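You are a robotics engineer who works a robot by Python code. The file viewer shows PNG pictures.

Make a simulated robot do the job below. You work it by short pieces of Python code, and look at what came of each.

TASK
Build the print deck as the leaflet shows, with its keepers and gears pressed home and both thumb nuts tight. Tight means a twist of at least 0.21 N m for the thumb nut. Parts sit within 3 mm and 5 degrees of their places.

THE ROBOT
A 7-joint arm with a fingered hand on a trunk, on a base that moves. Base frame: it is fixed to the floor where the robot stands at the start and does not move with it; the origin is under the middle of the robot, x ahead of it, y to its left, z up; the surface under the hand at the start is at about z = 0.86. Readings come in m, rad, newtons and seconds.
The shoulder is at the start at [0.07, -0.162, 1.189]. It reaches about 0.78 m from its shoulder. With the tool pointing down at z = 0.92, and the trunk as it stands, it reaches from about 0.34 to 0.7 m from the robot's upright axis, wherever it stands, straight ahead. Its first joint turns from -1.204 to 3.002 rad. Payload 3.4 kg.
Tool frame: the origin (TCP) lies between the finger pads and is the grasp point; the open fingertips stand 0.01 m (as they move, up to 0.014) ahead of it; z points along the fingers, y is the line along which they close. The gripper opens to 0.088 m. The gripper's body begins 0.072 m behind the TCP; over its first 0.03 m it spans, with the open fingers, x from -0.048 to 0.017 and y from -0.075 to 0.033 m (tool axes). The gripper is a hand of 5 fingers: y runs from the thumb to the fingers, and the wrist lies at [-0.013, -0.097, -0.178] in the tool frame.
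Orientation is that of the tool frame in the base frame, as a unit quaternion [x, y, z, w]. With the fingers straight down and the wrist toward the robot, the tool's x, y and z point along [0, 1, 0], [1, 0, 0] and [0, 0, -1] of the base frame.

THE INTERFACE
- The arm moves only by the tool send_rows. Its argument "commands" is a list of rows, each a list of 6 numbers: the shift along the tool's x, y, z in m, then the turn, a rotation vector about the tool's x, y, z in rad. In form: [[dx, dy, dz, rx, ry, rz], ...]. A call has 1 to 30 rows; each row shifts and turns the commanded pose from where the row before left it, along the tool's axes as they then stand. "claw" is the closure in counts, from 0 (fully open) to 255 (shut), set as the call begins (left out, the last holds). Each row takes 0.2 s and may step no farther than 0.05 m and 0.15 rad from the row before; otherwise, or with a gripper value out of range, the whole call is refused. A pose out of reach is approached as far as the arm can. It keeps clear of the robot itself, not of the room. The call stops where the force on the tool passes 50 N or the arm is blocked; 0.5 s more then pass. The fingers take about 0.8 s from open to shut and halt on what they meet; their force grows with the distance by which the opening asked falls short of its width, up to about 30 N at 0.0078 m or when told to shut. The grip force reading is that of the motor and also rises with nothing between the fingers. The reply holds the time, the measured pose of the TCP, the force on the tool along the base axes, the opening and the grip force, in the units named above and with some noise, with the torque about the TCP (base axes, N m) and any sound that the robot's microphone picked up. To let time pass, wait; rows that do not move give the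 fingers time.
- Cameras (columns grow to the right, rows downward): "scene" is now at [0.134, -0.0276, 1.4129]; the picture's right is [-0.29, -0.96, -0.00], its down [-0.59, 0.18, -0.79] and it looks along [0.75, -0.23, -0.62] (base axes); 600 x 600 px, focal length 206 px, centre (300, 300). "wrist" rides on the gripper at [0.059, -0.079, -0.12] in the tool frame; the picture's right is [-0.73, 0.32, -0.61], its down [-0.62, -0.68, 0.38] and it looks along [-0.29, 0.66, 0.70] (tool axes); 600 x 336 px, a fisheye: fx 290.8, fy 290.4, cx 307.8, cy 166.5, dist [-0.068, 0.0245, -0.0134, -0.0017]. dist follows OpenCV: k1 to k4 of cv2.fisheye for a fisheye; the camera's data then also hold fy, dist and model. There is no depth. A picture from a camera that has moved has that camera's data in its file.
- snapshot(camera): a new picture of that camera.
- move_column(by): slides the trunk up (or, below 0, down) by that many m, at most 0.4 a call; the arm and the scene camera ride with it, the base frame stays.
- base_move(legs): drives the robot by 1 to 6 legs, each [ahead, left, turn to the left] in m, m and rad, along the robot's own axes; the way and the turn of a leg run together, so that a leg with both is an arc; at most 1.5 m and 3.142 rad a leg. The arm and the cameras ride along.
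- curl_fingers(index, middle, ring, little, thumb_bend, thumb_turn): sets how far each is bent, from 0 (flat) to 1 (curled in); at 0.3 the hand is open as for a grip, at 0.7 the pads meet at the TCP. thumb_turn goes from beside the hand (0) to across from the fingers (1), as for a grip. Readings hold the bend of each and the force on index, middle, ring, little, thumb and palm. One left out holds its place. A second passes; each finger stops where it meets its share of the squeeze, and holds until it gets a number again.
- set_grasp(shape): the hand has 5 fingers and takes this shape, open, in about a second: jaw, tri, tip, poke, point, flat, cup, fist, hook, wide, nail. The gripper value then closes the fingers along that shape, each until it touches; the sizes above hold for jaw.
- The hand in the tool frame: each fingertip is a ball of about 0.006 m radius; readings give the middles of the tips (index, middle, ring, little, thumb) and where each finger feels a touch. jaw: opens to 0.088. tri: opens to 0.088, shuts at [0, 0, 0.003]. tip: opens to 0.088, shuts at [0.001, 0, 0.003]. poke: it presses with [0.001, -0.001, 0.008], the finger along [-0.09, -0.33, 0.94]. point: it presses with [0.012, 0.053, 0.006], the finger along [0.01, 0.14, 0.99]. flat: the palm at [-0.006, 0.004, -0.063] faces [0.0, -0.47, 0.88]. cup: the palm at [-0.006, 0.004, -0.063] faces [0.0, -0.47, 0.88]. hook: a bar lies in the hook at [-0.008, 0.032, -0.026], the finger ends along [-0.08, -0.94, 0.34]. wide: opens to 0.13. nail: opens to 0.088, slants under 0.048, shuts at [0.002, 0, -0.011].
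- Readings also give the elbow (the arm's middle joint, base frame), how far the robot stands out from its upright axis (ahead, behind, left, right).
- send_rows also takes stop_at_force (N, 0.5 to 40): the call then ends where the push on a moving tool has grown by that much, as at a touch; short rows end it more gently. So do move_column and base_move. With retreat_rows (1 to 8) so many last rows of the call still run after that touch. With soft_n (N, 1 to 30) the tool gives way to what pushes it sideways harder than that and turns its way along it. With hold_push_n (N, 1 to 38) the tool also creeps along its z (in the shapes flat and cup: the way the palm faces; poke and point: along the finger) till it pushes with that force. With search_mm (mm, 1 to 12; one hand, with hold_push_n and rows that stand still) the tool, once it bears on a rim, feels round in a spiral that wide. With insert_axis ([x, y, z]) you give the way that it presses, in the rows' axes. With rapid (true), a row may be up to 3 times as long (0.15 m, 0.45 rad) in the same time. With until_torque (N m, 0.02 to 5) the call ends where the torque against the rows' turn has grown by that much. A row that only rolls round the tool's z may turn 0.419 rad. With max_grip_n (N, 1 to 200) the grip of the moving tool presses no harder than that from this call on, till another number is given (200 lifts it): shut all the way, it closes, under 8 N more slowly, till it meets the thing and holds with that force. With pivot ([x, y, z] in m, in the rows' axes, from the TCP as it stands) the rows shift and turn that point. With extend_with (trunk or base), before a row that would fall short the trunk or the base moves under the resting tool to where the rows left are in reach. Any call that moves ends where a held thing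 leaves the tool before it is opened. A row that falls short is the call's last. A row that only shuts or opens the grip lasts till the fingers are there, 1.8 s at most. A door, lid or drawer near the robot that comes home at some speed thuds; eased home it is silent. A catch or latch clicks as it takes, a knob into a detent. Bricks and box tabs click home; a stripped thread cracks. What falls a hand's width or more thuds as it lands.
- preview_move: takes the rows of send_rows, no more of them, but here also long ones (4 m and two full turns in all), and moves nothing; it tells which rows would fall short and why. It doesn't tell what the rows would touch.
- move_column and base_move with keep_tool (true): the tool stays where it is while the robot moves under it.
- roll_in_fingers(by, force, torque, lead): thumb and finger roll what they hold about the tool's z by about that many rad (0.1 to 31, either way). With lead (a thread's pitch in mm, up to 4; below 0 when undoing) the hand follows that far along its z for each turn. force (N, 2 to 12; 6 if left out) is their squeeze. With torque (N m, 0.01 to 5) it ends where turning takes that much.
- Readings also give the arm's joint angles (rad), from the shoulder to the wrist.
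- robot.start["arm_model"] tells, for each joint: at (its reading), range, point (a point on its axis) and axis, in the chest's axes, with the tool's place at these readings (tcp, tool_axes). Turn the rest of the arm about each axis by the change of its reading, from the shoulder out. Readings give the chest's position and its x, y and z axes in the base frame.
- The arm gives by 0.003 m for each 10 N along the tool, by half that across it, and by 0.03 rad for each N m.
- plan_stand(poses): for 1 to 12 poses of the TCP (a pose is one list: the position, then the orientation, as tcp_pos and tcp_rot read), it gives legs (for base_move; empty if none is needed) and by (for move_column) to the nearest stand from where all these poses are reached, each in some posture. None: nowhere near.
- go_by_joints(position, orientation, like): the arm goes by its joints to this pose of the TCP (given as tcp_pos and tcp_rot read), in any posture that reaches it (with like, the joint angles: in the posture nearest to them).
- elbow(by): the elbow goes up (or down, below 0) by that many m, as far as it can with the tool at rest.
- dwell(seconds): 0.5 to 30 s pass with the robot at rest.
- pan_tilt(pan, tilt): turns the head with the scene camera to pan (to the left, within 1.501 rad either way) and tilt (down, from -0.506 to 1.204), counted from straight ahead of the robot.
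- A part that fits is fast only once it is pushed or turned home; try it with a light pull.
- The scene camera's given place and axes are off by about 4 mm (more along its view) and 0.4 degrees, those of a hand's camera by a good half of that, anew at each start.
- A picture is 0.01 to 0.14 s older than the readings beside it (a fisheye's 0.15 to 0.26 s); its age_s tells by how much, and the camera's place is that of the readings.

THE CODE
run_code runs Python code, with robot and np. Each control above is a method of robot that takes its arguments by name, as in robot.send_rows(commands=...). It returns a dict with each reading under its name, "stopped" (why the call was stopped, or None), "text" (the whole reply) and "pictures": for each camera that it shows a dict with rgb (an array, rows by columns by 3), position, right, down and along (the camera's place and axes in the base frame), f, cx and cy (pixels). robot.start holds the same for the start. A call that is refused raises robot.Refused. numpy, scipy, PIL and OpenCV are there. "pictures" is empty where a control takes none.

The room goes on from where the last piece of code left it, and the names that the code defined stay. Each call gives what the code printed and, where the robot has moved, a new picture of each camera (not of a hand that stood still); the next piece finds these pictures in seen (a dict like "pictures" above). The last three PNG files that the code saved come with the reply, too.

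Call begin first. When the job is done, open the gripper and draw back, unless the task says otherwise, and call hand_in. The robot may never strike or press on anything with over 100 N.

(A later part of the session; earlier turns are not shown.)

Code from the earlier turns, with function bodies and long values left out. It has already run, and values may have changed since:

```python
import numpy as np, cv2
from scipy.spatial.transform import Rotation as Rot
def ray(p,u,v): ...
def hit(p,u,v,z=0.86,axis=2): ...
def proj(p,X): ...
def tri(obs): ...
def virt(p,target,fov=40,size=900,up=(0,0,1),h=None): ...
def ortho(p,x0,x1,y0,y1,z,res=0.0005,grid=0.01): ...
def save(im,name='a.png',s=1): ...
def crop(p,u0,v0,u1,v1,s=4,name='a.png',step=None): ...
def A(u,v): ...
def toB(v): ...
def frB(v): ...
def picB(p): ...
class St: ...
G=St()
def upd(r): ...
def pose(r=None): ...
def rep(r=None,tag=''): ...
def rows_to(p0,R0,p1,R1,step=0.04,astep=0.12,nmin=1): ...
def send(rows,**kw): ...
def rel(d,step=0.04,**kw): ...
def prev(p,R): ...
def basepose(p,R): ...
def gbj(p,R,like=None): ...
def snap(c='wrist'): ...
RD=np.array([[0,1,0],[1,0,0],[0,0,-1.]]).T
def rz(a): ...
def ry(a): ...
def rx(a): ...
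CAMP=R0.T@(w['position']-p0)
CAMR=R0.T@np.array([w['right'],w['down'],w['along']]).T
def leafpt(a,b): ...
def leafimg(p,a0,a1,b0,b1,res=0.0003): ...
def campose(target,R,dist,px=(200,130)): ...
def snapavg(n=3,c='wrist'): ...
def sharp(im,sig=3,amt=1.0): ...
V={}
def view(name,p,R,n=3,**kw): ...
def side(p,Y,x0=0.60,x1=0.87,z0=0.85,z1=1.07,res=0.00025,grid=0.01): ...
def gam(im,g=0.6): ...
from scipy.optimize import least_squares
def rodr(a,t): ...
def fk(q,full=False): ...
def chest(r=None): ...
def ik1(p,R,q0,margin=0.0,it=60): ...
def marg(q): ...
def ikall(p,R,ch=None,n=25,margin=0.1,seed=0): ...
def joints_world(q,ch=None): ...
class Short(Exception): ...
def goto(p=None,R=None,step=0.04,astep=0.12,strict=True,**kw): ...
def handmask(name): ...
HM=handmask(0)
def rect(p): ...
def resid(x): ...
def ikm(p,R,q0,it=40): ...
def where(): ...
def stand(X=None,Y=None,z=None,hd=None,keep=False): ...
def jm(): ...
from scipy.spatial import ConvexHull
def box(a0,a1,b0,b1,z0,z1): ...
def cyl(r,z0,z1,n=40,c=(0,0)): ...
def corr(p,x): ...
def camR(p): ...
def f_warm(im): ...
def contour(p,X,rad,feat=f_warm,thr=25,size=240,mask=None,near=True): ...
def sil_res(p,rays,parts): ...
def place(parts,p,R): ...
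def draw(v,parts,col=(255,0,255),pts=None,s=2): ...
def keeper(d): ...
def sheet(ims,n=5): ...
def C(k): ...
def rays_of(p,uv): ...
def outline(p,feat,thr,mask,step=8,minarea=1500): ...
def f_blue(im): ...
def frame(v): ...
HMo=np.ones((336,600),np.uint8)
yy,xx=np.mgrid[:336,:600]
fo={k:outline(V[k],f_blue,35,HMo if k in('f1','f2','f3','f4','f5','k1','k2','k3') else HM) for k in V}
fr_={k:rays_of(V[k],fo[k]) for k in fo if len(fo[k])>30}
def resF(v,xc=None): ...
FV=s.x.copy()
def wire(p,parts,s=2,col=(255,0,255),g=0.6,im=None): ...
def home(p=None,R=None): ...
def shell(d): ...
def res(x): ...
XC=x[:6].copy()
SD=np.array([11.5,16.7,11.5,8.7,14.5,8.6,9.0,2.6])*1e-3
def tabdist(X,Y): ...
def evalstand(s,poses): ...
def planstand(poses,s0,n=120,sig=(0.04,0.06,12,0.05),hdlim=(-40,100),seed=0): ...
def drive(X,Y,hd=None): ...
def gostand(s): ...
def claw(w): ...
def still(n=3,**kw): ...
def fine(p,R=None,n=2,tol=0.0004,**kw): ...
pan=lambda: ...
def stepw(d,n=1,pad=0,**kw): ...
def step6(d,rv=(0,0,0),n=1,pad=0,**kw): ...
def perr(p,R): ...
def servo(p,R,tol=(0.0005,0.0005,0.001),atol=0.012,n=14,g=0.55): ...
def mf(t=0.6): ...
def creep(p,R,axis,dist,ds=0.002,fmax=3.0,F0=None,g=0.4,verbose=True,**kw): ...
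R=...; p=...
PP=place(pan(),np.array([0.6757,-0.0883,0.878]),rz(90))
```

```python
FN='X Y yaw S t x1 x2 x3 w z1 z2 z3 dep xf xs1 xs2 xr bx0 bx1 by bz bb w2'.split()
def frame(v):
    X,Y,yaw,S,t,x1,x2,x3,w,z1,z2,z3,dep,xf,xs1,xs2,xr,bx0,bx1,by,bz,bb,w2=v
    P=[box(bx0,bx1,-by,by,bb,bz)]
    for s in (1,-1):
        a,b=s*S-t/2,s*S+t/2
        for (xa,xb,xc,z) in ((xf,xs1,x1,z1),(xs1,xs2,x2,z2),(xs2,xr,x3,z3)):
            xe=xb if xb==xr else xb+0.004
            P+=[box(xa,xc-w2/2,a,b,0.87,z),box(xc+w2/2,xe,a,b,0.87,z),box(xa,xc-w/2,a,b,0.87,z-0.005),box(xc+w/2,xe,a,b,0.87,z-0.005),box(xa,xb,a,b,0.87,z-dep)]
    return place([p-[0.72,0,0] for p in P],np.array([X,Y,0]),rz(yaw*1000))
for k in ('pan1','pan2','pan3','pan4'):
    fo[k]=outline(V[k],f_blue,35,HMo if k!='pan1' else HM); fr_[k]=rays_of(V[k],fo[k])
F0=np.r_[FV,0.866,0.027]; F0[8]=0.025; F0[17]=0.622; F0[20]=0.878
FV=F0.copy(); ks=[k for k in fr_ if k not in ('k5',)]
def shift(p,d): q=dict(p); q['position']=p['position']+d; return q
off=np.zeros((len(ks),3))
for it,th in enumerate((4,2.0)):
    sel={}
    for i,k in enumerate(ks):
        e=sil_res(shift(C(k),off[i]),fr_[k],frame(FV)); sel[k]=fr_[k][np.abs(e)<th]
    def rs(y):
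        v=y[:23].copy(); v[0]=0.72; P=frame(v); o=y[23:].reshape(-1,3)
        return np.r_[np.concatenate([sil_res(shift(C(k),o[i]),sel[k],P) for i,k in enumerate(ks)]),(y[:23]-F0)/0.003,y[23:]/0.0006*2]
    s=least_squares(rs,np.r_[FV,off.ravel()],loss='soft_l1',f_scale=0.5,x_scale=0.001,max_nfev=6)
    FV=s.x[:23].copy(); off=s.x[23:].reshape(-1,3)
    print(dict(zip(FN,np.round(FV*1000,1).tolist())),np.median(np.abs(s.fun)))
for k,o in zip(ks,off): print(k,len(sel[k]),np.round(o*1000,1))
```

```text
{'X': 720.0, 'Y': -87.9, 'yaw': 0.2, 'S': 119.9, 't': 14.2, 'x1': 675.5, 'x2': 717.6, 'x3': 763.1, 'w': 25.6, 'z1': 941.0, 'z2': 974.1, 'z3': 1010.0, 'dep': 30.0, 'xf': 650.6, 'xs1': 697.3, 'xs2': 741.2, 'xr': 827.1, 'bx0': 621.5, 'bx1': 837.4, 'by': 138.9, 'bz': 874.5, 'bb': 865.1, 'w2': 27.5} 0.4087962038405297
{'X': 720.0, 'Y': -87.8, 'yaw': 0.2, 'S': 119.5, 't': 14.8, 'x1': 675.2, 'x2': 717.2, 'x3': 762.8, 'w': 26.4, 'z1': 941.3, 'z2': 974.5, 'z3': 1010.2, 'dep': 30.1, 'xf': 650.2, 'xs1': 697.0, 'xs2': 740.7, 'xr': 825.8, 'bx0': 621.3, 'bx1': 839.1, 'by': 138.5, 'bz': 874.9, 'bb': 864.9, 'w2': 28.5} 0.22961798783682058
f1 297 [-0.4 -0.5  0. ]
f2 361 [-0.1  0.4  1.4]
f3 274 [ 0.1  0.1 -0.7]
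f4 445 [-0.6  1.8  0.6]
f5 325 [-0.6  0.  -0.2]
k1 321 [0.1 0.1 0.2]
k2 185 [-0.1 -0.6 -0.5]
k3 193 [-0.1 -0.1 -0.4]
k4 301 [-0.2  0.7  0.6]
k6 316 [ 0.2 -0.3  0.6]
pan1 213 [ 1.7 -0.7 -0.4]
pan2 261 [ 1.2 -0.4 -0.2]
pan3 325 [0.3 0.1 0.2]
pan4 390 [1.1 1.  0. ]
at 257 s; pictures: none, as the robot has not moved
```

```python
SX=[0.6755,0.7175,0.763]; STOP=[0.9412,0.9744,1.0101]; SY={'L':0.0320,'R':-0.2077}
R90=rz(90)@RD
ST={}
ST['L']=planstand([([0.6755,0.032,0.925],R90),([0.763,0.032,0.99],R90),([0.72,0.032,1.10],R90)],[0.17,-0.05,25,1.33],n=100)
ST['R']=ST['L']+[0,-0.24,0,0]
ST['S1']=planstand([([0.6585,-0.4613,0.87],rz(21)@RD),([0.709,-0.554,0.87],rz(2)@RD),([0.68,-0.5,1.10],rz(10)@RD)],[0.15,-0.29,0,1.30],n=80)
LIB10=r'''
def snapC(n=2): return corr(snapavg(n),XC)
def fitpart(w,model,X,yaw,feat=f_warm,thr=22,rad=0.032,mask=None,z=0.86,show=None,zc=0.008):
    """pose (x,y,yaw deg) of a part standing at height z, from its outline"""
    X=np.array(X,float)[:2]
    c,v=contour(w,np.r_[X,z+zc],rad,feat,thr,mask=mask)
    m=c.mean(0); d=camR(w)@m; Xc=(w['position']+d*(z+zc-w['position'][2])/d[2])[:2]
    if np.linalg.norm(Xc-X)>0.004:
        X=Xc; c,v=contour(w,np.r_[X,z+zc],rad,feat,thr,mask=mask)
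    best=None
    for y0 in ([yaw] if yaw is not None else range(0,180,30)):
        s=least_squares(lambda x:sil_res(w,c,place(model,np.r_[x[:2],z],rz(x[2]*1000))),np.r_[X,y0/1000],loss='soft_l1',f_scale=0.6,x_scale=0.001,max_nfev=20)
        if best is None or s.cost<best.cost: best=s
    s=least_squares(lambda x:sil_res(w,c,place(model,np.r_[x[:2],z],rz(x[2]*1000))),best.x,loss='cauchy',f_scale=0.6,x_scale=0.001,max_nfev=15)
    x=s.x; G.im=draw(v,place(model,np.r_[x[:2],z],rz(x[2]*1000)),pts=v['pts'])
    if show: save(G.im,show)
    return np.r_[x[:2],x[2]*1000],np.median(np.abs(s.fun))
'''
open('lib10.py','w').write(LIB10); exec(LIB10)
upd(robot.set_grasp(shape='jaw')); still(4,claw=claw(0.038),max_grip_n=8)
goto([0.60,-0.14,1.12],rz(-5)@RD); gostand(ST['S1']); jm()
Rg=rz(21.4)@RD
goto([0.6585,-0.4613,1.0],Rg); servo([0.6585,-0.4613,0.905],Rg,tol=(.002,.002,.002))
w=snapC(); print(fitpart(w,shell(SD),[0.6585,-0.4613],111.4,show='a.png')); print(G.last['fingertips']); jm()
```

```text
stand [ 0.171 -0.087 32.305  1.369] margin 0.61 elbowX 0.60
stand [  0.189  -0.245 -34.993   1.238] margin 0.57 elbowX 0.36
q [ 1.651  0.956 -1.496  1.644  1.276 -1.166  0.613] margin 0.25 stand [  0.191  -0.248 -34.893   1.242]
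(array([  0.6577,  -0.461 , 111.5866]), np.float64(0.2427963570020341))
[[0.0051, 0.0252, 0.0043], [-0.0094, 0.0246, 0.003], [-0.0228, 0.0259, 0.0004], [-0.0355, 0.0271, -0.0096], [-0.0003, -0.0256, 0.0039]]
q [ 1.264  0.311 -1.676  1.532  1.03  -0.756  0.414] margin 0.66 stand [  0.191  -0.248 -34.893   1.24 ]
at 272 s; pictures: scene, wrist, a.png
```

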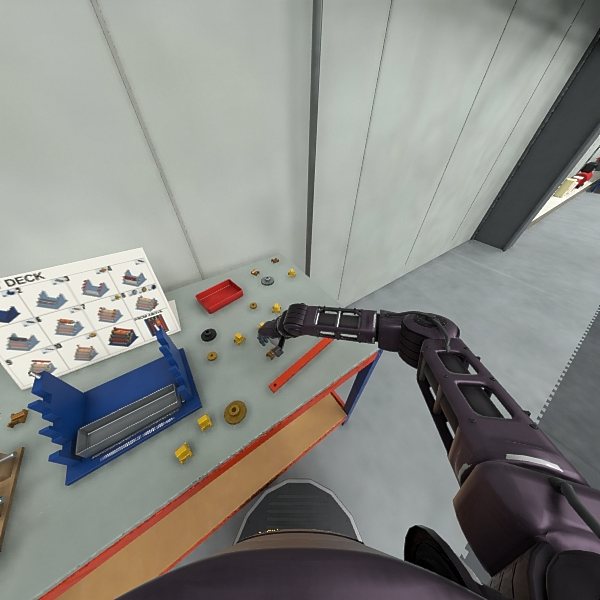

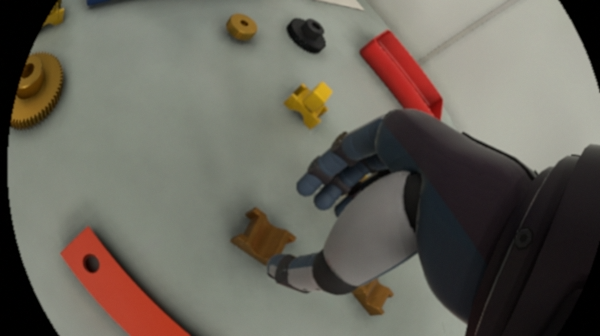

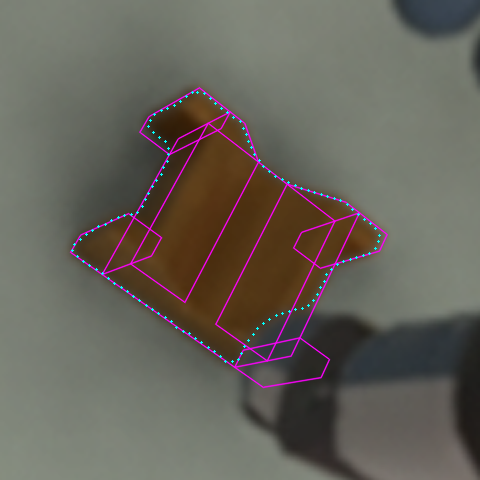

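```python
P=np.array([0.6577,-0.461,0.88]); Rg=rz(21.6)@RD
servo(P,Rg,tol=(.0008,.0008,.002))
print(creep(P,Rg,[0,0,-1],0.013,ds=0.0015,fmax=1.2)); rep()
step6([0,0,0.0005]); rep()
r=still(7,claw=255,max_grip_n=8); rep(); print(r['fingertips']); 
r=still(3); rep(); print(r['fingertips']); pg,Rgm=pose()
w0=snapC(1)
rel([0,0,0.03],step=0.008); print(mf()); rep(); print(G.last['fingertips'])
w=snapC(2)
save(np.hstack([sharp(gam(virt(a,b,24,600,up=-a['down'])['rgb'],0.7),6) for a,b in ((w0,pg),(w,pose()[0]))]),'a.png')
```

```text
d [-1.7  0.6 -2.5] F [ 0.4 -0.4 -0.4]
   d [-0.3 -0.1 -3.6] F [-0.1 -0.2 -0.3]
   d [-0.3 -0.1 -6.5] F [-0.3 -0.6 -0.2]
   d [ 1.5 -0.4 -5.1] F [-0.4 -0.7 -0.3]
   d [ 0.2  0.9 -8.1] F [ 0.3 -0.4 -0.3]
   d [  0.8  -0.4 -10.4] F [ 0.3 -0.5 -0.3]
   d [  0.9  -0.2 -10.7] F [ 0.2 -1.   2.4]
(np.float64(0.01069999999999982), array([ 0.2054, -1.0305,  2.38  ]))
 t=282 p [ 0.6586 -0.4612  0.8693] F [ 0.4 -1.2  2.3] T [ 0.02 -0.03  0.03] w 0.0376 ff [1.9, 0.7, 0.0, 0.0, 0.1, 0.0] stop: None 
 t=282 p [ 0.6583 -0.461   0.8693] F [-1.1 -0.9  1.7] T [-0.01 -0.01 -0.01] w 0.0382 ff [1.3, 0.3, 0.0, 0.0, 0.0, 0.0] stop: None 
 t=284 p [ 0.6586 -0.4611  0.8696] F [ 0.5 -0.8  1.6] T [ 0.04 -0.01 -0.01] w 0.0183 ff [6.3, 3.1, 0.0, 0.0, 7.6, 0.1] stop: None 
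[[0.0056, 0.0144, 0.0043], [-0.0095, 0.0149, 0.0032], [-0.0226, 0.0085, 0.0015], [-0.0361, 0.011, -0.0093], [-0.0005, -0.0169, 0.0022]]
 t=285 p [ 0.6585 -0.461   0.8696] F [ 1.  -0.3  1.6] T [ 0.02 -0.02 -0.03] w 0.0183 ff [6.3, 3.1, 0.0, 0.1, 7.7, 0.1] stop: None 
[[0.0056, 0.0144, 0.0043], [-0.0095, 0.0149, 0.0032], [-0.0226, 0.0085, 0.0015], [-0.0361, 0.011, -0.0093], [-0.0005, -0.0169, 0.0022]]
[ 0.3323 -0.0097 -0.71  ]
 t=287 p [ 0.657  -0.4602  0.899 ] F [ 1.1 -0.5 -0.6] T [-0.03 -0.   -0.02] w 0.0178 ff [4.5, 2.9, 0.0, 0.0, 7.2, 0.0] stop: None 
[[0.0056, 0.0144, 0.0043], [-0.0095, 0.0149, 0.0032], [-0.0226, 0.0085, 0.0015], [-0.0361, 0.011, -0.0093], [-0.0005, -0.0169, 0.0022]]
at 288 s; pictures: scene, wrist, a.png
```

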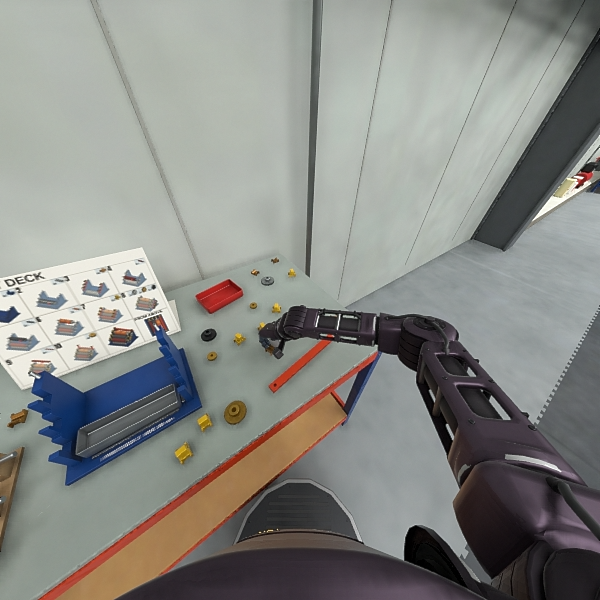

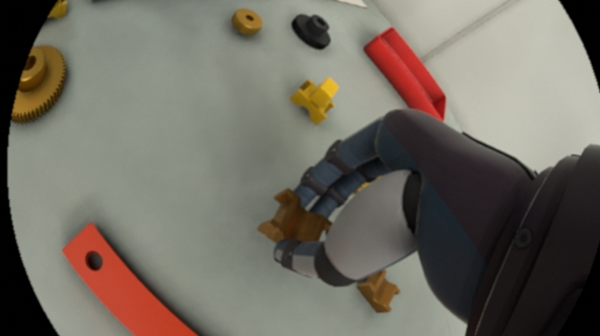

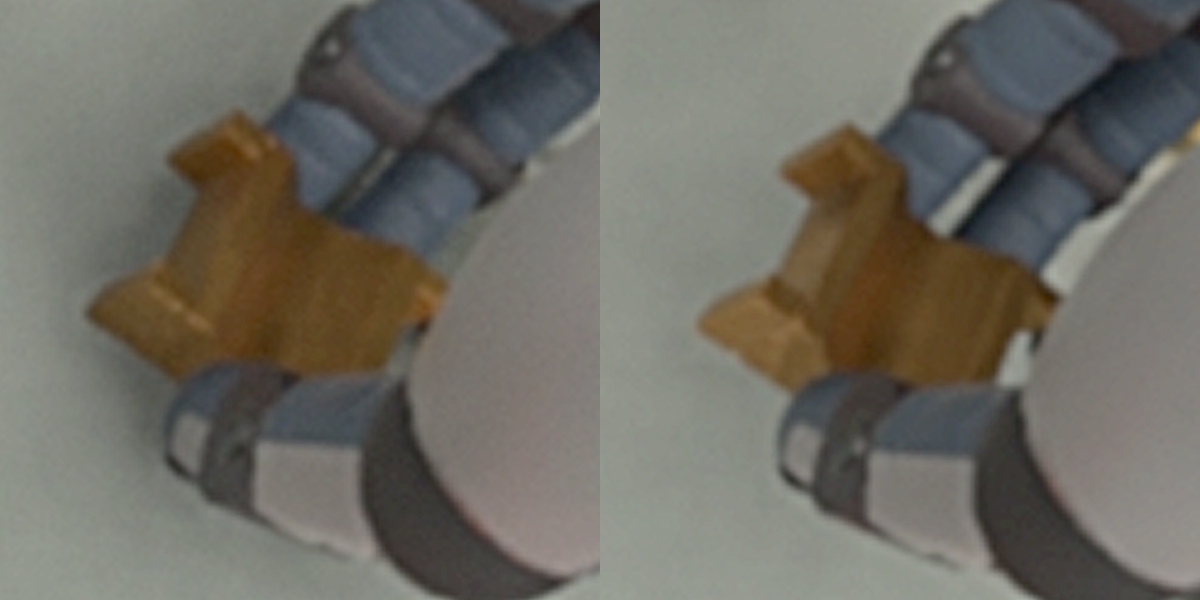

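```python
LIB11=r'''
def toolpic(w):
    """the picture with its camera expressed in the tool frame"""
    q=dict(w); c=corr(dict(position=CAMP,right=CAMR[:,0],down=CAMR[:,1],along=CAMR[:,2]),XC)
    for k in ('position','right','down','along'): q[k]=c[k]
    return q
def toolof(w):
    """tool pose that belongs to a corrected picture"""
    t=toolpic(w); R=camR(w)@camR(t).T; return w['position']-R@t['position'],R
def polymask(poly):
    m=np.ones((336,600),np.uint8); cv2.fillPoly(m,[np.array(poly,np.int32)],0); return m
def inhand(w,model,p0,R0,mask,sp=(0.003,0.0007,0.002),sr=(0.1,0.2,0.1),thr=22,rad=0.032,ctr=None,feat=f_warm):
    t=toolpic(w); c,v=contour(t,np.zeros(3) if ctr is None else np.array(ctr),rad,feat,thr,mask=mask)
    def f(x): return np.r_[sil_res(t,c,place(model,p0+x[:3],Rot.from_rotvec(x[3:]*30).as_matrix()@R0)),x[:3]/np.array(sp),x[3:]*30/np.array(sr)]
    n=len(c)
    def loss(sc):
        def L(z):
            r=np.empty((3,len(z))); r[0]=z; r[1]=1; r[2]=0; zz=z[:n]/sc**2
            r[0,:n]=sc**2*np.log1p(zz); r[1,:n]=1/(1+zz); r[2,:n]=-1/(1+zz)**2/sc**2; return r
        return L
    s=least_squares(f,np.zeros(6),loss=loss(3.),x_scale=0.001,max_nfev=20)
    s=least_squares(f,s.x,loss=loss(0.7),x_scale=0.001,max_nfev=20)
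    p=p0+s.x[:3]; R=Rot.from_rotvec(s.x[3:]*30).as_matrix()@R0
    G.im=draw(dict(v,rgb=gam(v['rgb'],0.7)),place(model,p,R),pts=v['pts'])
    print('in hand: p',np.round(p*1000,1),'rot(deg, tool xyz)',np.round(np.degrees(s.x[3:]*30),1),'res %.2f n %d'%(np.median(np.abs(s.fun[:n])),n))
    return p,R
RS0=np.diag([1.,-1,-1])   # part axes in the tool frame: a along x, b along -y, up = -z
'''
open('lib11.py','w').write(LIB11); exec(LIB11)
# average the camera mount over several readings
ms=[]
for k in V:
    if 'tp' in V[k]: ms.append(np.r_[V[k]['tR'].T@(V[k]['position']-V[k]['tp']),(V[k]['tR'].T@camR(V[k])).ravel()])
ms=np.array(ms); print(ms.mean(0),ms.std(0)); CAMP=ms.mean(0)[:3]; u,_,vt=np.linalg.svd(ms.mean(0)[3:].reshape(3,3)); CAMR=u@vt
MTH=polymask([(271,243),(282,236),(300,237),(320,239),(321,222),(333,203),(350,188),(420,170),(420,300),(271,280)])
inhand(w0,shell(SD),np.array([0,-0.001,0.0095]),RS0,MTH); a=G.im
hp,hR=inhand(w,shell(SD),np.array([0,-0.001,0.0095]),RS0,MTH); save(np.hstack([a,G.im]),'a.png',1.3)
print(still(1)['fingertips'])
```

```text
[ 0.0595 -0.0785 -0.1205 -0.726  -0.6233 -0.2905  0.3227 -0.6819  0.6564 -0.6072  0.3828  0.6962] [0.001  0.0007 0.001  0.0011 0.0015 0.0013 0.0018 0.0013 0.0014 0.0011 0.0017 0.0012]
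in hand: p [ 0.1 -0.5 10.8] rot(deg, tool xyz) [ 1.3 -1.8  0.8] res 0.18 n 79
in hand: p [ 0.1 -0.6 11.3] rot(deg, tool xyz) [ 0.5 -2.   0.4] res 0.26 n 81
[[0.0056, 0.0144, 0.0043], [-0.0095, 0.0149, 0.0032], [-0.0226, 0.0085, 0.0015], [-0.0361, 0.011, -0.0093], [-0.0005, -0.0169, 0.0022]]
at 288 s; pictures: scene, wrist, a.png
```

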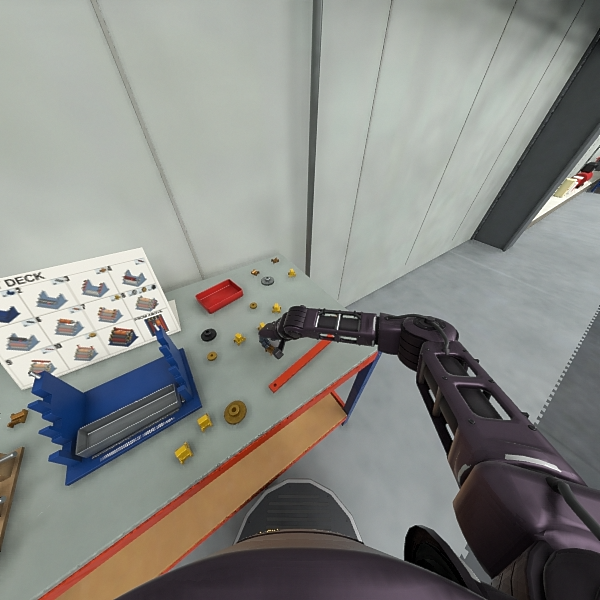

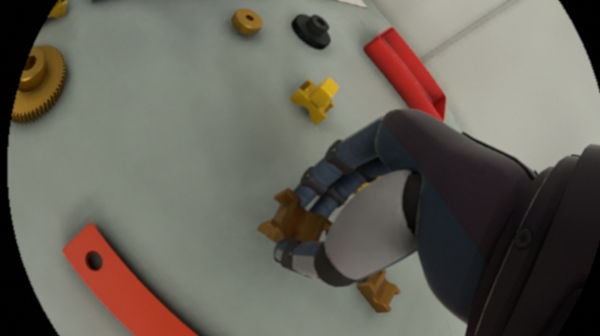

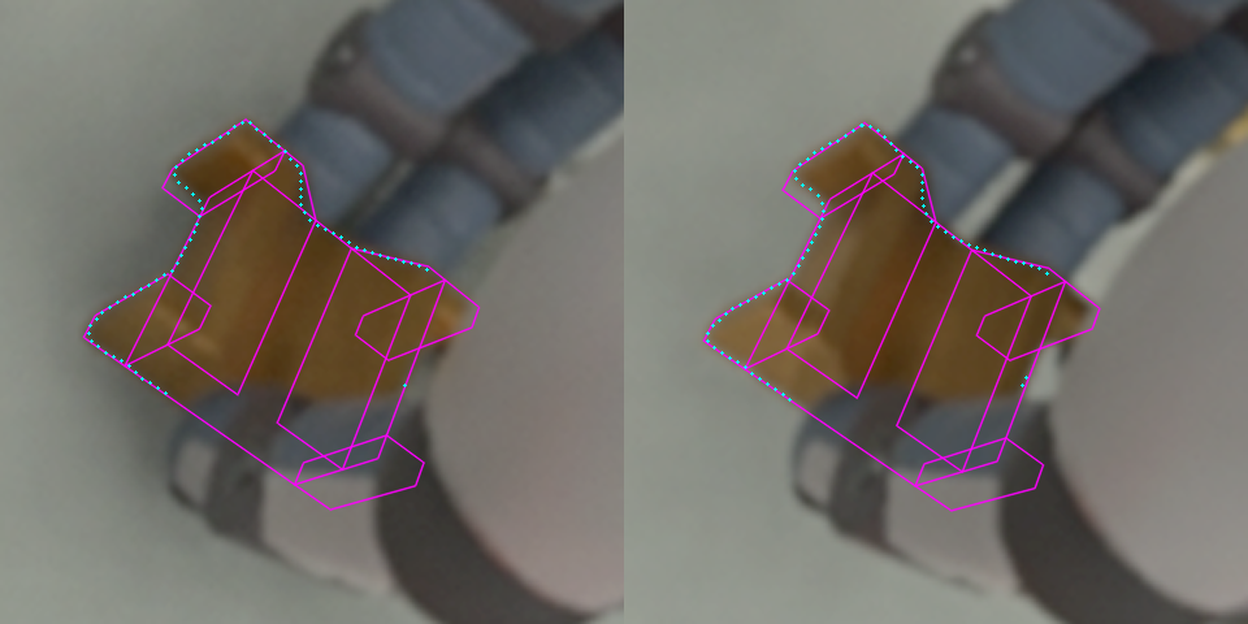

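```python
def snapavg(n=3,c='wrist'):
    upd(robot.dwell(seconds=0.5))
    ps=[snap(c) for _ in range(n)]
    q=dict(ps[-1]); q['rgb']=np.mean([p['rgb'].astype(float) for p in ps],0).round().astype(np.uint8)
    if c=='wrist':
        p,R=pose(); MOUNT.append(np.r_[R.T@(q['position']-p),(R.T@camR(q)).ravel()]); q['tp'],q['tR']=p,R
    return q
MOUNT=[]
rel([0,0,-0.024],step=0.01); print(G.last['bend'])
r=upd(robot.curl_fingers(ring=0.42,little=0.42)); rep(); print(r['fingertips'],r['bend'],r['finger_force'])
upd(robot.dwell(seconds=1)); rep()
rel([0,0,0.05],step=0.01); rep(); print(G.last['fingertips'],G.last['finger_force'])
w=snapC(2); hp,hR=inhand(w,shell(SD),np.array([0,-0.001,0.0105]),RS0,MTH); print(MOUNT[-1][:3])
```

```text
[0.62, 0.62, 0.68, 0.67, 0.6, 1.0]
 t=290 p [ 0.6587 -0.4612  0.8764] F [ 0.6 -0.1 -0.7] T [ 0.04  0.03 -0.01] w 0.0115 ff [2.5, 2.0, 0.0, 0.1, 5.6, 0.0] stop: None 
[[0.004, 0.0122, 0.0032], [-0.0089, 0.0119, 0.0023], [-0.0228, 0.0173, 0.0003], [-0.0356, 0.0214, -0.0091], [0.0019, -0.0147, 0.0027]] [0.64, 0.65, 0.6, 0.56, 0.62, 1.0] 4.9
 t=291 p [ 0.6586 -0.4613  0.8764] F [-0.4  0.2 -0.7] T [-0.02  0.03  0.  ] w 0.0114 ff [2.4, 2.1, 0.1, 0.1, 5.5, 0.1] stop: None 
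 t=293 p [ 0.6565 -0.4622  0.9246] F [ 0.3  0.6 -0.6] T [-0.    0.01  0.04] w 0.0114 ff [2.4, 2.1, 0.1, 0.0, 5.3, 0.0] stop: None 
[[0.004, 0.0122, 0.0032], [-0.0081, 0.0127, 0.0034], [-0.0219, 0.0175, 0.0017], [-0.0356, 0.0235, -0.0088], [0.0019, -0.0147, 0.0027]] 4.3
in hand: p [ 0.1 -1.7 14.5] rot(deg, tool xyz) [-11.3  -4.2  -0.7] res 0.32 n 100
[ 0.0601 -0.0786 -0.1208]
at 293 s; pictures: scene, wrist
```

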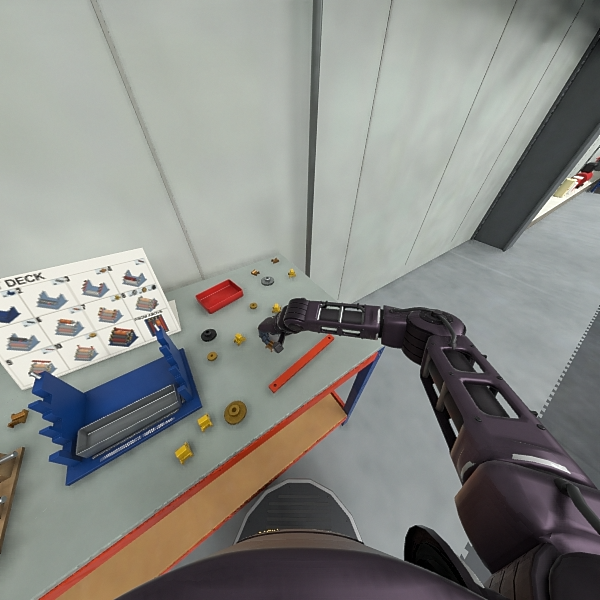

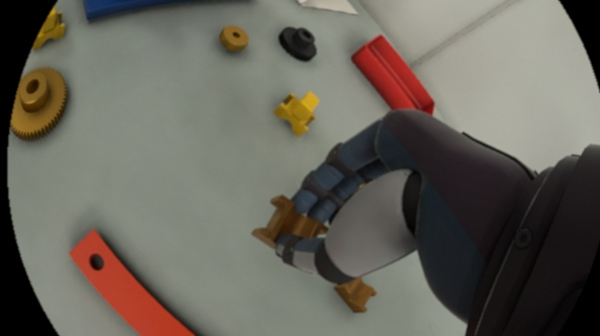

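```python
goto([0.658,-0.461,0.882],Rg,step=0.015)
print(creep([0.658,-0.461,0.882],Rg,[0,0,-1],0.012,ds=0.0015,fmax=1.2,verbose=3)); rep()
r=still(5,claw=claw(0.038)); rep(); print(r['shape'],r['fingertips'])
goto([0.658,-0.461,0.91],Rg,step=0.015)
w=snapC(); sp,e=fitpart(w,shell(SD),[0.6585,-0.4613],111.4,show='a.png'); print(sp,e)
```

```text
d [-0.1 -0.2 -3.1] F [-0.1  0.5  0.1]
   d [-1.3  1.3 -5. ] F [0.2 0.1 0.2]
   d [ 1.9 -0.1 -6.7] F [ 0.2 -0.1  2.8]
(np.float64(0.006699999999999817), array([ 0.248 , -0.0714,  2.75  ]))
 t=299 p [ 0.6599 -0.4611  0.8753] F [-0.3 -0.3  1.6] T [-0.03  0.04  0.01] w 0.0114 ff [2.6, 2.2, 0.1, 0.1, 5.9, 0.1] stop: None 
 t=302 p [ 0.6595 -0.4613  0.8753] F [-0.6 -0.5  2.7] T [-0.03  0.08  0.  ] w 0.0392 ff [0.0, 0.0, 0.1, 0.0, 3.2, 0.0] stop: None 
jaw [[0.0052, 0.0234, 0.0027], [-0.0087, 0.0246, 0.003], [-0.0236, 0.0269, 0.0009], [-0.0352, 0.0267, -0.0096], [0.0003, -0.0269, 0.0028]]
[  0.645   -0.4677 113.0459] 0.3667901170470548
at 303 s; pictures: scene, wrist, a.png
```

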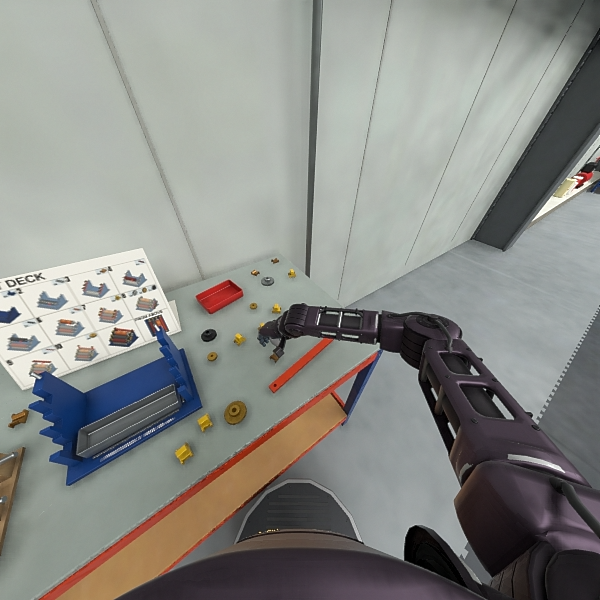

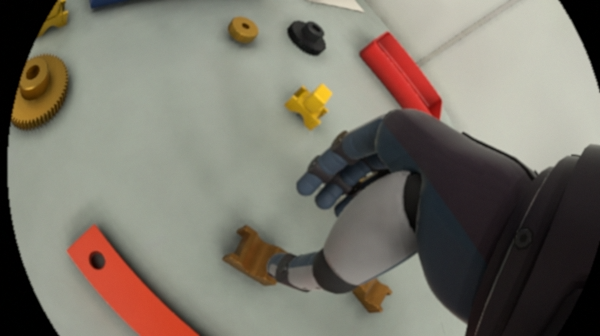

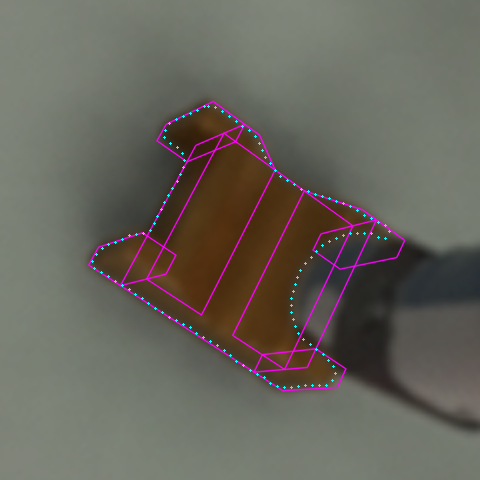

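```python
def pick_shell(sp,yaw,wclose=0.018,N=9,xo=-0.004):
    Rg=rz(yaw)@RD; P=np.r_[sp[:2],0.879]-Rg@np.array([xo,-0.0005,0])
    goto(P+[0,0,0.012],Rg); servo(P,Rg,tol=(.0009,.0009,.002))
    s,F=creep(P,Rg,[0,0,-1],0.012,ds=0.0015,fmax=1.0,verbose=1)
    z=pose()[0][2]
    if z>0.872: rep(); raise Short('touched early')
    r=still(7,claw=claw(wclose),max_grip_n=N); r=still(3); rep(); print(r['fingertips'])
    G.zg=pose()[0][2]-0.86
    rel([0,0,0.025],step=0.008); F=mf(); rep(); print(F,G.last['fingertips'])
    w=snapC(2); G.hp,G.hR=inhand(w,shell(SD),np.array([xo,-0.0007,G.zg+0.001]),RS0,MTH)
pick_shell(sp,sp[2]-90); save(G.im,'a.png')
```

```text
d [-0.4  0.6 -8. ] F [ 0.5 -0.3  1.9]
 t=314 p [ 0.6438 -0.4635  0.8708] F [ 0.2 -1.1  2.4] T [0.02 0.03 0.02] w 0.0203 ff [4.5, 2.9, 1.5, 0.0, 9.7, 0.0] stop: None 
[[0.0046, 0.0142, 0.0034], [-0.009, 0.015, 0.0032], [-0.0226, 0.0134, -0.0007], [-0.0361, 0.0122, -0.0099], [-0.0005, -0.017, 0.0016]]
 t=315 p [ 0.644  -0.4644  0.8946] F [ 0.7 -0.3 -0.1] T [0.01 0.   0.01] w 0.0195 ff [3.0, 1.5, 1.2, 0.1, 5.3, 0.0] stop: None 
[-0.288   0.1845 -0.74  ] [[0.0046, 0.0142, 0.0034], [-0.0101, 0.0153, 0.0028], [-0.0226, 0.0134, -0.0007], [-0.0361, 0.0122, -0.0099], [0.0001, -0.0177, 0.0024]]
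in hand: p [-2.9 -0.1 11.7] rot(deg, tool xyz) [-1.7 -2.9  2.4] res 0.26 n 70
at 316 s; pictures: scene, wrist, a.png
```

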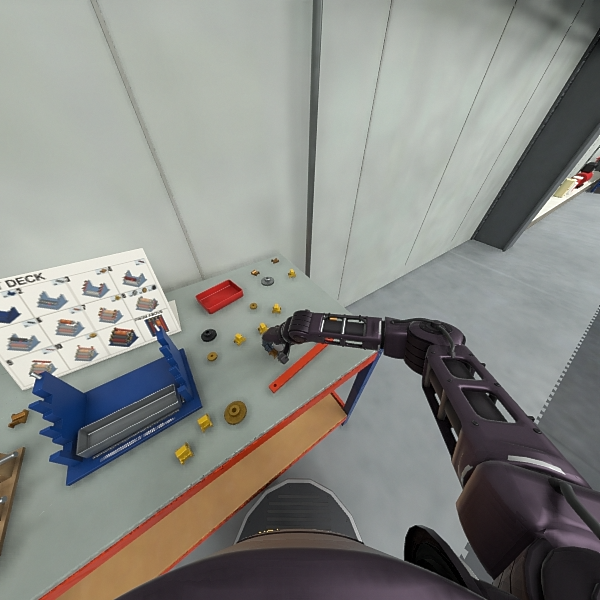

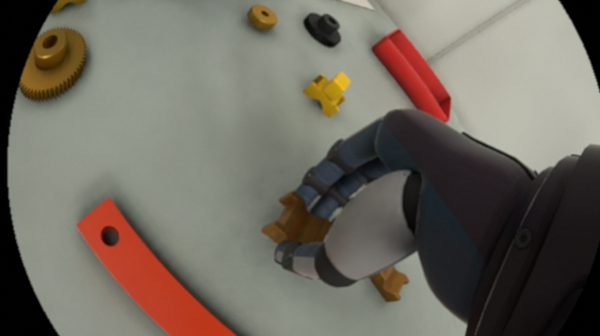

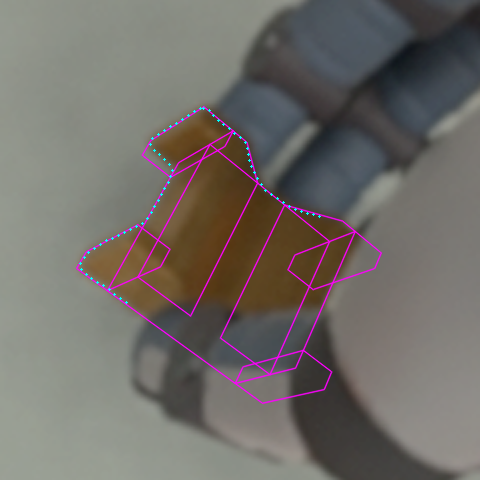

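```python
def lift(z=1.12):
    p,R=pose()
    if p[2]<z-0.005: goto(np.r_[p[:2],z],R)
def tuck(relyaw=45,dx=0.47,dy=-0.16,z=1.13):
    x,y,h,_=where(); goto(np.array([x,y,0])+rz(h)@np.array([dx,dy,0])+[0,0,z],rz(h+relyaw)@RD)
def toolfor(pp,Rp,hp,hR,k=0.5):
    hR2=Rot.from_rotvec(k*Rot.from_matrix(hR@RS0.T).as_rotvec()).as_matrix()@RS0
    R=Rp@hR2.T; return np.array(pp)-R@hp,R
MH_SH=polymask([(255,225),(285,185),(298,180),(335,135),(380,103),(420,100),(600,130),(600,336),(340,300),(268,275)])&((np.hypot(xx-307.8,yy-166.5)<288)&(yy>2)&(yy<333))
def localfit(w,Xc,mask,rad=0.07,show=None,extra=[],fov=50):
    """shift of the frame near Xc as seen in this picture"""
    uv=outline(w,f_blue,35,mask,step=3,minarea=300); ry_=rays_of(w,uv); P=frame(FV)
    d=np.array(Xc)-w['position']; L=np.linalg.norm(d); ang=np.arccos(np.clip(ry_@(camR(w).T@d/L),-1,1))
    ry_=ry_[ang<np.arctan(rad/L)]; x=np.zeros(3)
    for th in (5,2.5,1.5):
        e=sil_res(shift(w,-x),ry_,P); rr=ry_[np.abs(e)<th]
        s=least_squares(lambda x:np.r_[sil_res(shift(w,-x),rr,P),x/np.array([0.002,0.002,0.0002])],x,loss='soft_l1',f_scale=0.5,x_scale=0.001,max_nfev=8); x=s.x
    sd=np.sqrt(np.diag(np.linalg.inv(s.jac.T@s.jac)))
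    print('frame shift mm',np.round(x*1000,2),'sd',np.round(sd*1000,2),'n',len(rr),'res %.2f'%np.median(np.abs(s.fun)))
    v=virt(w,Xc,fov,450); v['rgb']=gam(v['rgb'],0.65)
    im=cv2.resize(v['rgb'],None,fx=2,fy=2,interpolation=cv2.INTER_CUBIC)
    for c in proj(v,w['position']+rr@camR(w).T): cv2.circle(im,tuple(((c+0.5)*2).astype(int).tolist()),1,(0,255,255),-1)
    im=lines(v,[e+x for e in frame_edges()],im)
    for Q in extra:
        q=(proj(v,Q)+0.5)*2-0.5; cv2.polylines(im,[(q[ConvexHull(q).vertices]*16).astype(np.int32)],True,(0,255,0),1,cv2.LINE_AA,4)
    G.im=im
    if show: save(im,show)
    return x
def frame_edges(v=None):
    X,Y,yaw,S,t,x1,x2,x3,w,z1,z2,z3,dep,xf,xs1,xs2,xr,bx0,bx1,by,bz,bb,w2=FV if v is None else v
    pr=[(xf,bz)]
    for xa,xb,xc,z in ((xf,xs1,x1,z1),(xs1,xs2,x2,z2),(xs2,xr,x3,z3)):
        pr+=[(xa,z),(xc-w2/2,z),(xc-w/2,z-0.005),(xc-w/2,z-dep),(xc+w/2,z-dep),(xc+w/2,z-0.005),(xc+w2/2,z),(xb,z)]
    pr+=[(xr,bz)]; E=[]
    for s in (1,-1):
        for y in (s*S-t/2,s*S+t/2): E.append(np.array([[a,y,b] for a,b in pr]))
        for a,b in pr:
            if b in (z1,z2,z3,z1-dep,z2-dep,z3-dep): E.append(np.array([[a,s*S-t/2,b],[a,s*S+t/2,b]]))
    return place([e-[0.72,0,0] for e in E],np.array([0.72,Y,0]),rz(yaw*1000))
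def lines(v,E,im,s=2,col=(255,0,255)):
    for e in E:
        if ((e-v['position'])@v['along']).min()<0.01: continue
        q=(proj(v,e)+0.5)*s-0.5; cv2.polylines(im,[(np.clip(q,-5000,5000)*16).astype(np.int32)],False,col,1,cv2.LINE_AA,4)
    return im
FV[0]=0.72
def slotpos(side,i): 
    return np.array([0.72,FV[1],0])+rz(FV[2]*1000)@np.array([FV[5+i]-0.72,FV[3]*(1 if side=='L' else -1),FV[9+i]])
print([slotpos(s,i) for s in 'LR' for i in range(3)])
lift(); tuck(); gostand(ST['L']); jm()
S0=slotpos('L',0); Rp=rz(180.2)
p,R=toolfor(S0+[0,0,0.008],Rp,G.hp,G.hR)
goto(np.r_[p[:2],1.10],R); goto(p+[0,0,0.02],R); servo(p,R,tol=(.001,.001,.002)); rep(); jm()
w=snapC(3); G.hp,G.hR=inhand(w,shell(SD),G.hp*[1,0,1]+[0,-0.0007,0],RS0,MTH); save(G.im,'b.png')
tp,tR=toolof(w); print('tool by camera - reading',(tp-pose()[0])*1000)
dx=localfit(w,S0,MH_SH,show='a.png',extra=place(place(shell(SD),G.hp,G.hR),tp,tR))
```

```text
[array([0.6748, 0.0316, 0.9413]), array([0.7169, 0.0317, 0.9745]), array([0.7625, 0.0318, 1.0102]), array([ 0.6755, -0.2074,  0.9413]), array([ 0.7175, -0.2072,  0.9745]), array([ 0.7631, -0.2071,  1.0102])]
 t=320 p [ 0.5379 -0.5903  1.1263] F [ 0.2  0.2 -0.5] T [-0.05 -0.01  0.02] w 0.0167 ff [0.0, 0.1, 0.0, 0.1, 0.1, 0.0] stop: stopped in row 7: the held thing left the tool; the commanded pose is now the measured one 
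Traceback (most recent call last):
  File "code49", line 50, in <module>
    lift(); tuck(); gostand(ST['L']); jm()
            ~~~~^^
  File "code49", line 6, in tuck
    x,y,h,_=where(); goto(np.array([x,y,0])+rz(h)@np.array([dx,dy,0])+[0,0,z],rz(h+relyaw)@RD)
                     ~~~~^^^^^^^^^^^^^^^^^^^^^^^^^^^^^^^^^^^^^^^^^^^^^^^^^^^^^^^^^^^^^^^^^^^^^
Short: stopped in row 7: the held thing left the tool; the commanded pose is now the measured one
at 320 s; pictures: scene, wrist
```

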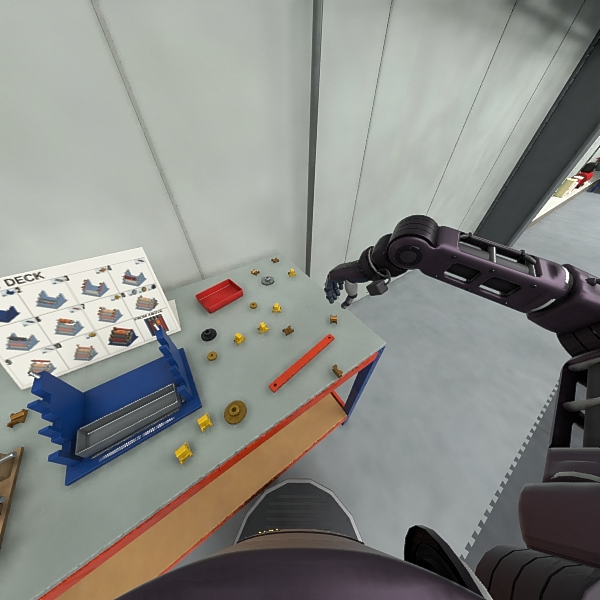

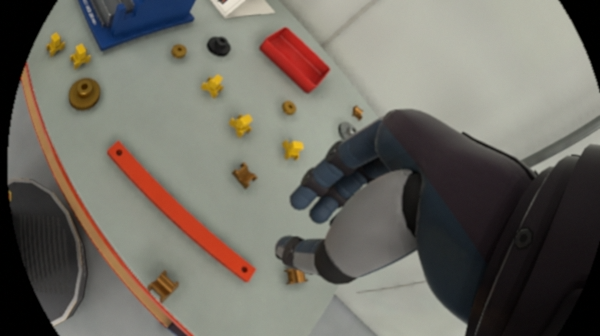

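```python
print(G.last['text'])
w=snapC(2); X=hit(w,162,287,0.868); print(X)
save(np.hstack([sharp(gam(virt(w,X,14,500,up=(1,0,0))['rgb'],0.7),6),ortho(w,X[0]-0.05,X[0]+0.05,X[1]-0.05,X[1]+0.05,0.86,0.0002,0.01)[:500,:500]]),'a.png')
```

```text
clock: 320.0
tcp_pos: [0.3102, -0.7359, 1.1263]
tcp_rot: [0.738, 0.675, -0.001, 0.002]
contact_force: [0.2, 0.1, -0.5]
torque: [-0.05, 0.01, 0.02]
gripper_width: 0.0167
finger_force: 0.0
shape: jaw
bend: [0.62, 0.62, 0.62, 0.62, 0.62, 1.0]
finger forces: [0.0, 0.1, 0.0, 0.1, 0.1, 0.0]
fingertips: [[0.005, 0.0142, 0.0043], [-0.0104, 0.015, 0.0025], [-0.0229, 0.015, -0.0005], [-0.0353, 0.0165, -0.0099], [-0.0005, -0.0154, 0.0018]]
joint angles: [1.658, 0.897, -1.44, 2.002, 1.525, -1.103, 0.288]
elbow: [-0.0517, -0.7544, 1.2618]
joints allow a turn about the tool's z of: [2.443, -1.396]
trunk travel left (down, up): [-0.731, 0.209]
robot x, y, heading: [0.0971, -0.2972, -0.949]
stands out: [0.535, 0.261, 0.261, 0.45]
chest position: [0.1018, -0.2998, 1.2372]
chest axes: [[0.5838, -0.8119, -0.0021], [0.8119, 0.5838, -0.0004], [0.0016, -0.0015, 1.0]]
head pan, tilt: [0.0, 0.75]
heard: thud
stopped in row 7: the held thing left the tool; the commanded pose is now the measured one
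[ 0.4935 -0.5927  0.868 ]
at 321 s; pictures: scene, wrist, a.png
```

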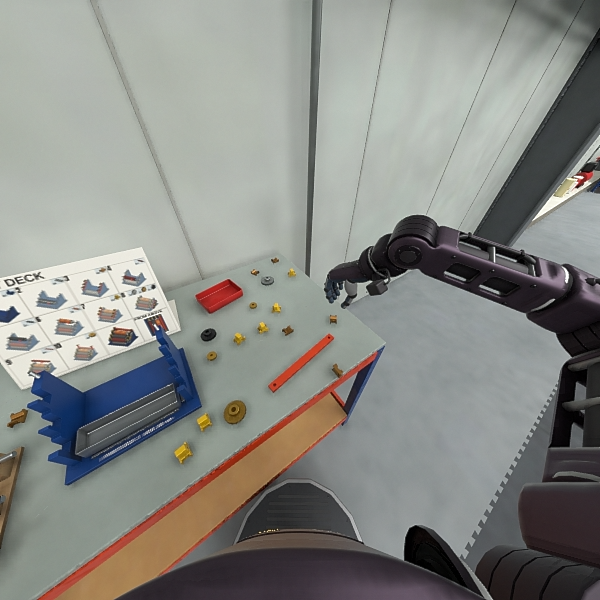

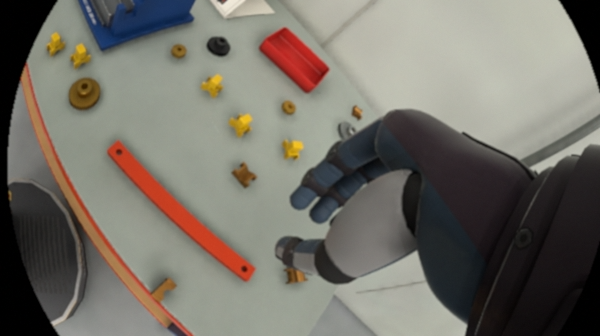

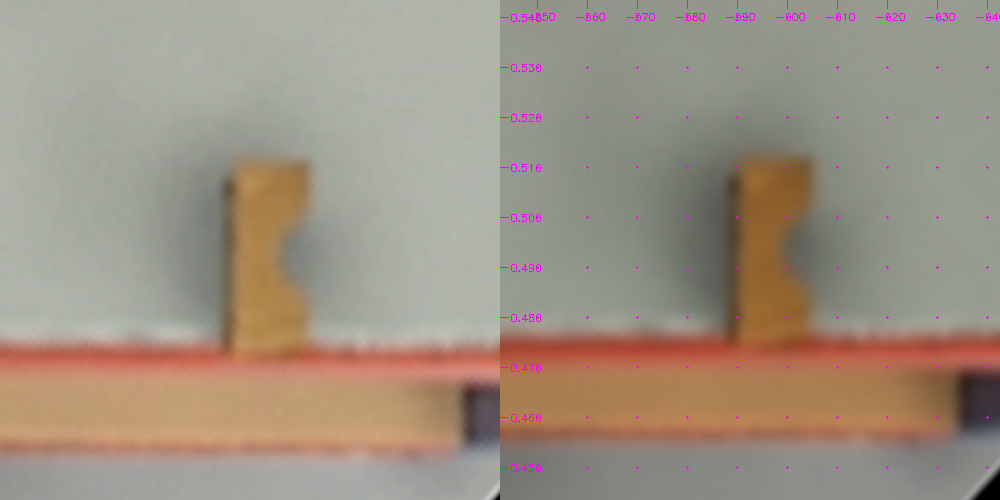

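```python
shell_up=[P@rx(90).T+[0,0.00725,0.0115] for P in shell(SD)]
sp=planstand([([0.49,-0.597,0.88],R90),([0.65,-0.45,0.88],R90),([0.55,-0.55,1.05],R90)],[0.08,-0.70,25,1.33],n=100)
still(4,claw=claw(0.04)); gostand(sp); jm()
goto([0.50,-0.60,1.05],R90); goto([0.495,-0.60,0.93],R90); jm()
w=snapC(2); print(fitpart(w,shell_up,[0.492,-0.597],0,show='a.png',zc=0.012))
save(sharp(gam(virt(w,[0.492,-0.597,0.87],24,500)['rgb'],0.7),6),'b.png')
```

```text
stand [ 0.095 -0.685 26.845  1.296] margin 0.57 elbowX 0.52
q [ 1.667  0.899 -1.44   2.     1.532 -1.105  0.286] margin 0.31 stand [ 0.101 -0.688 27.96   1.293]
q [ 1.063  1.03  -1.667  2.084  1.    -0.611  0.101] margin 0.43 stand [ 0.101 -0.688 27.96   1.294]
(array([ 0.4919, -0.5929,  0.6033]), np.float64(0.5952899838473711))
at 333 s; pictures: scene, wrist, a.png, b.png
```

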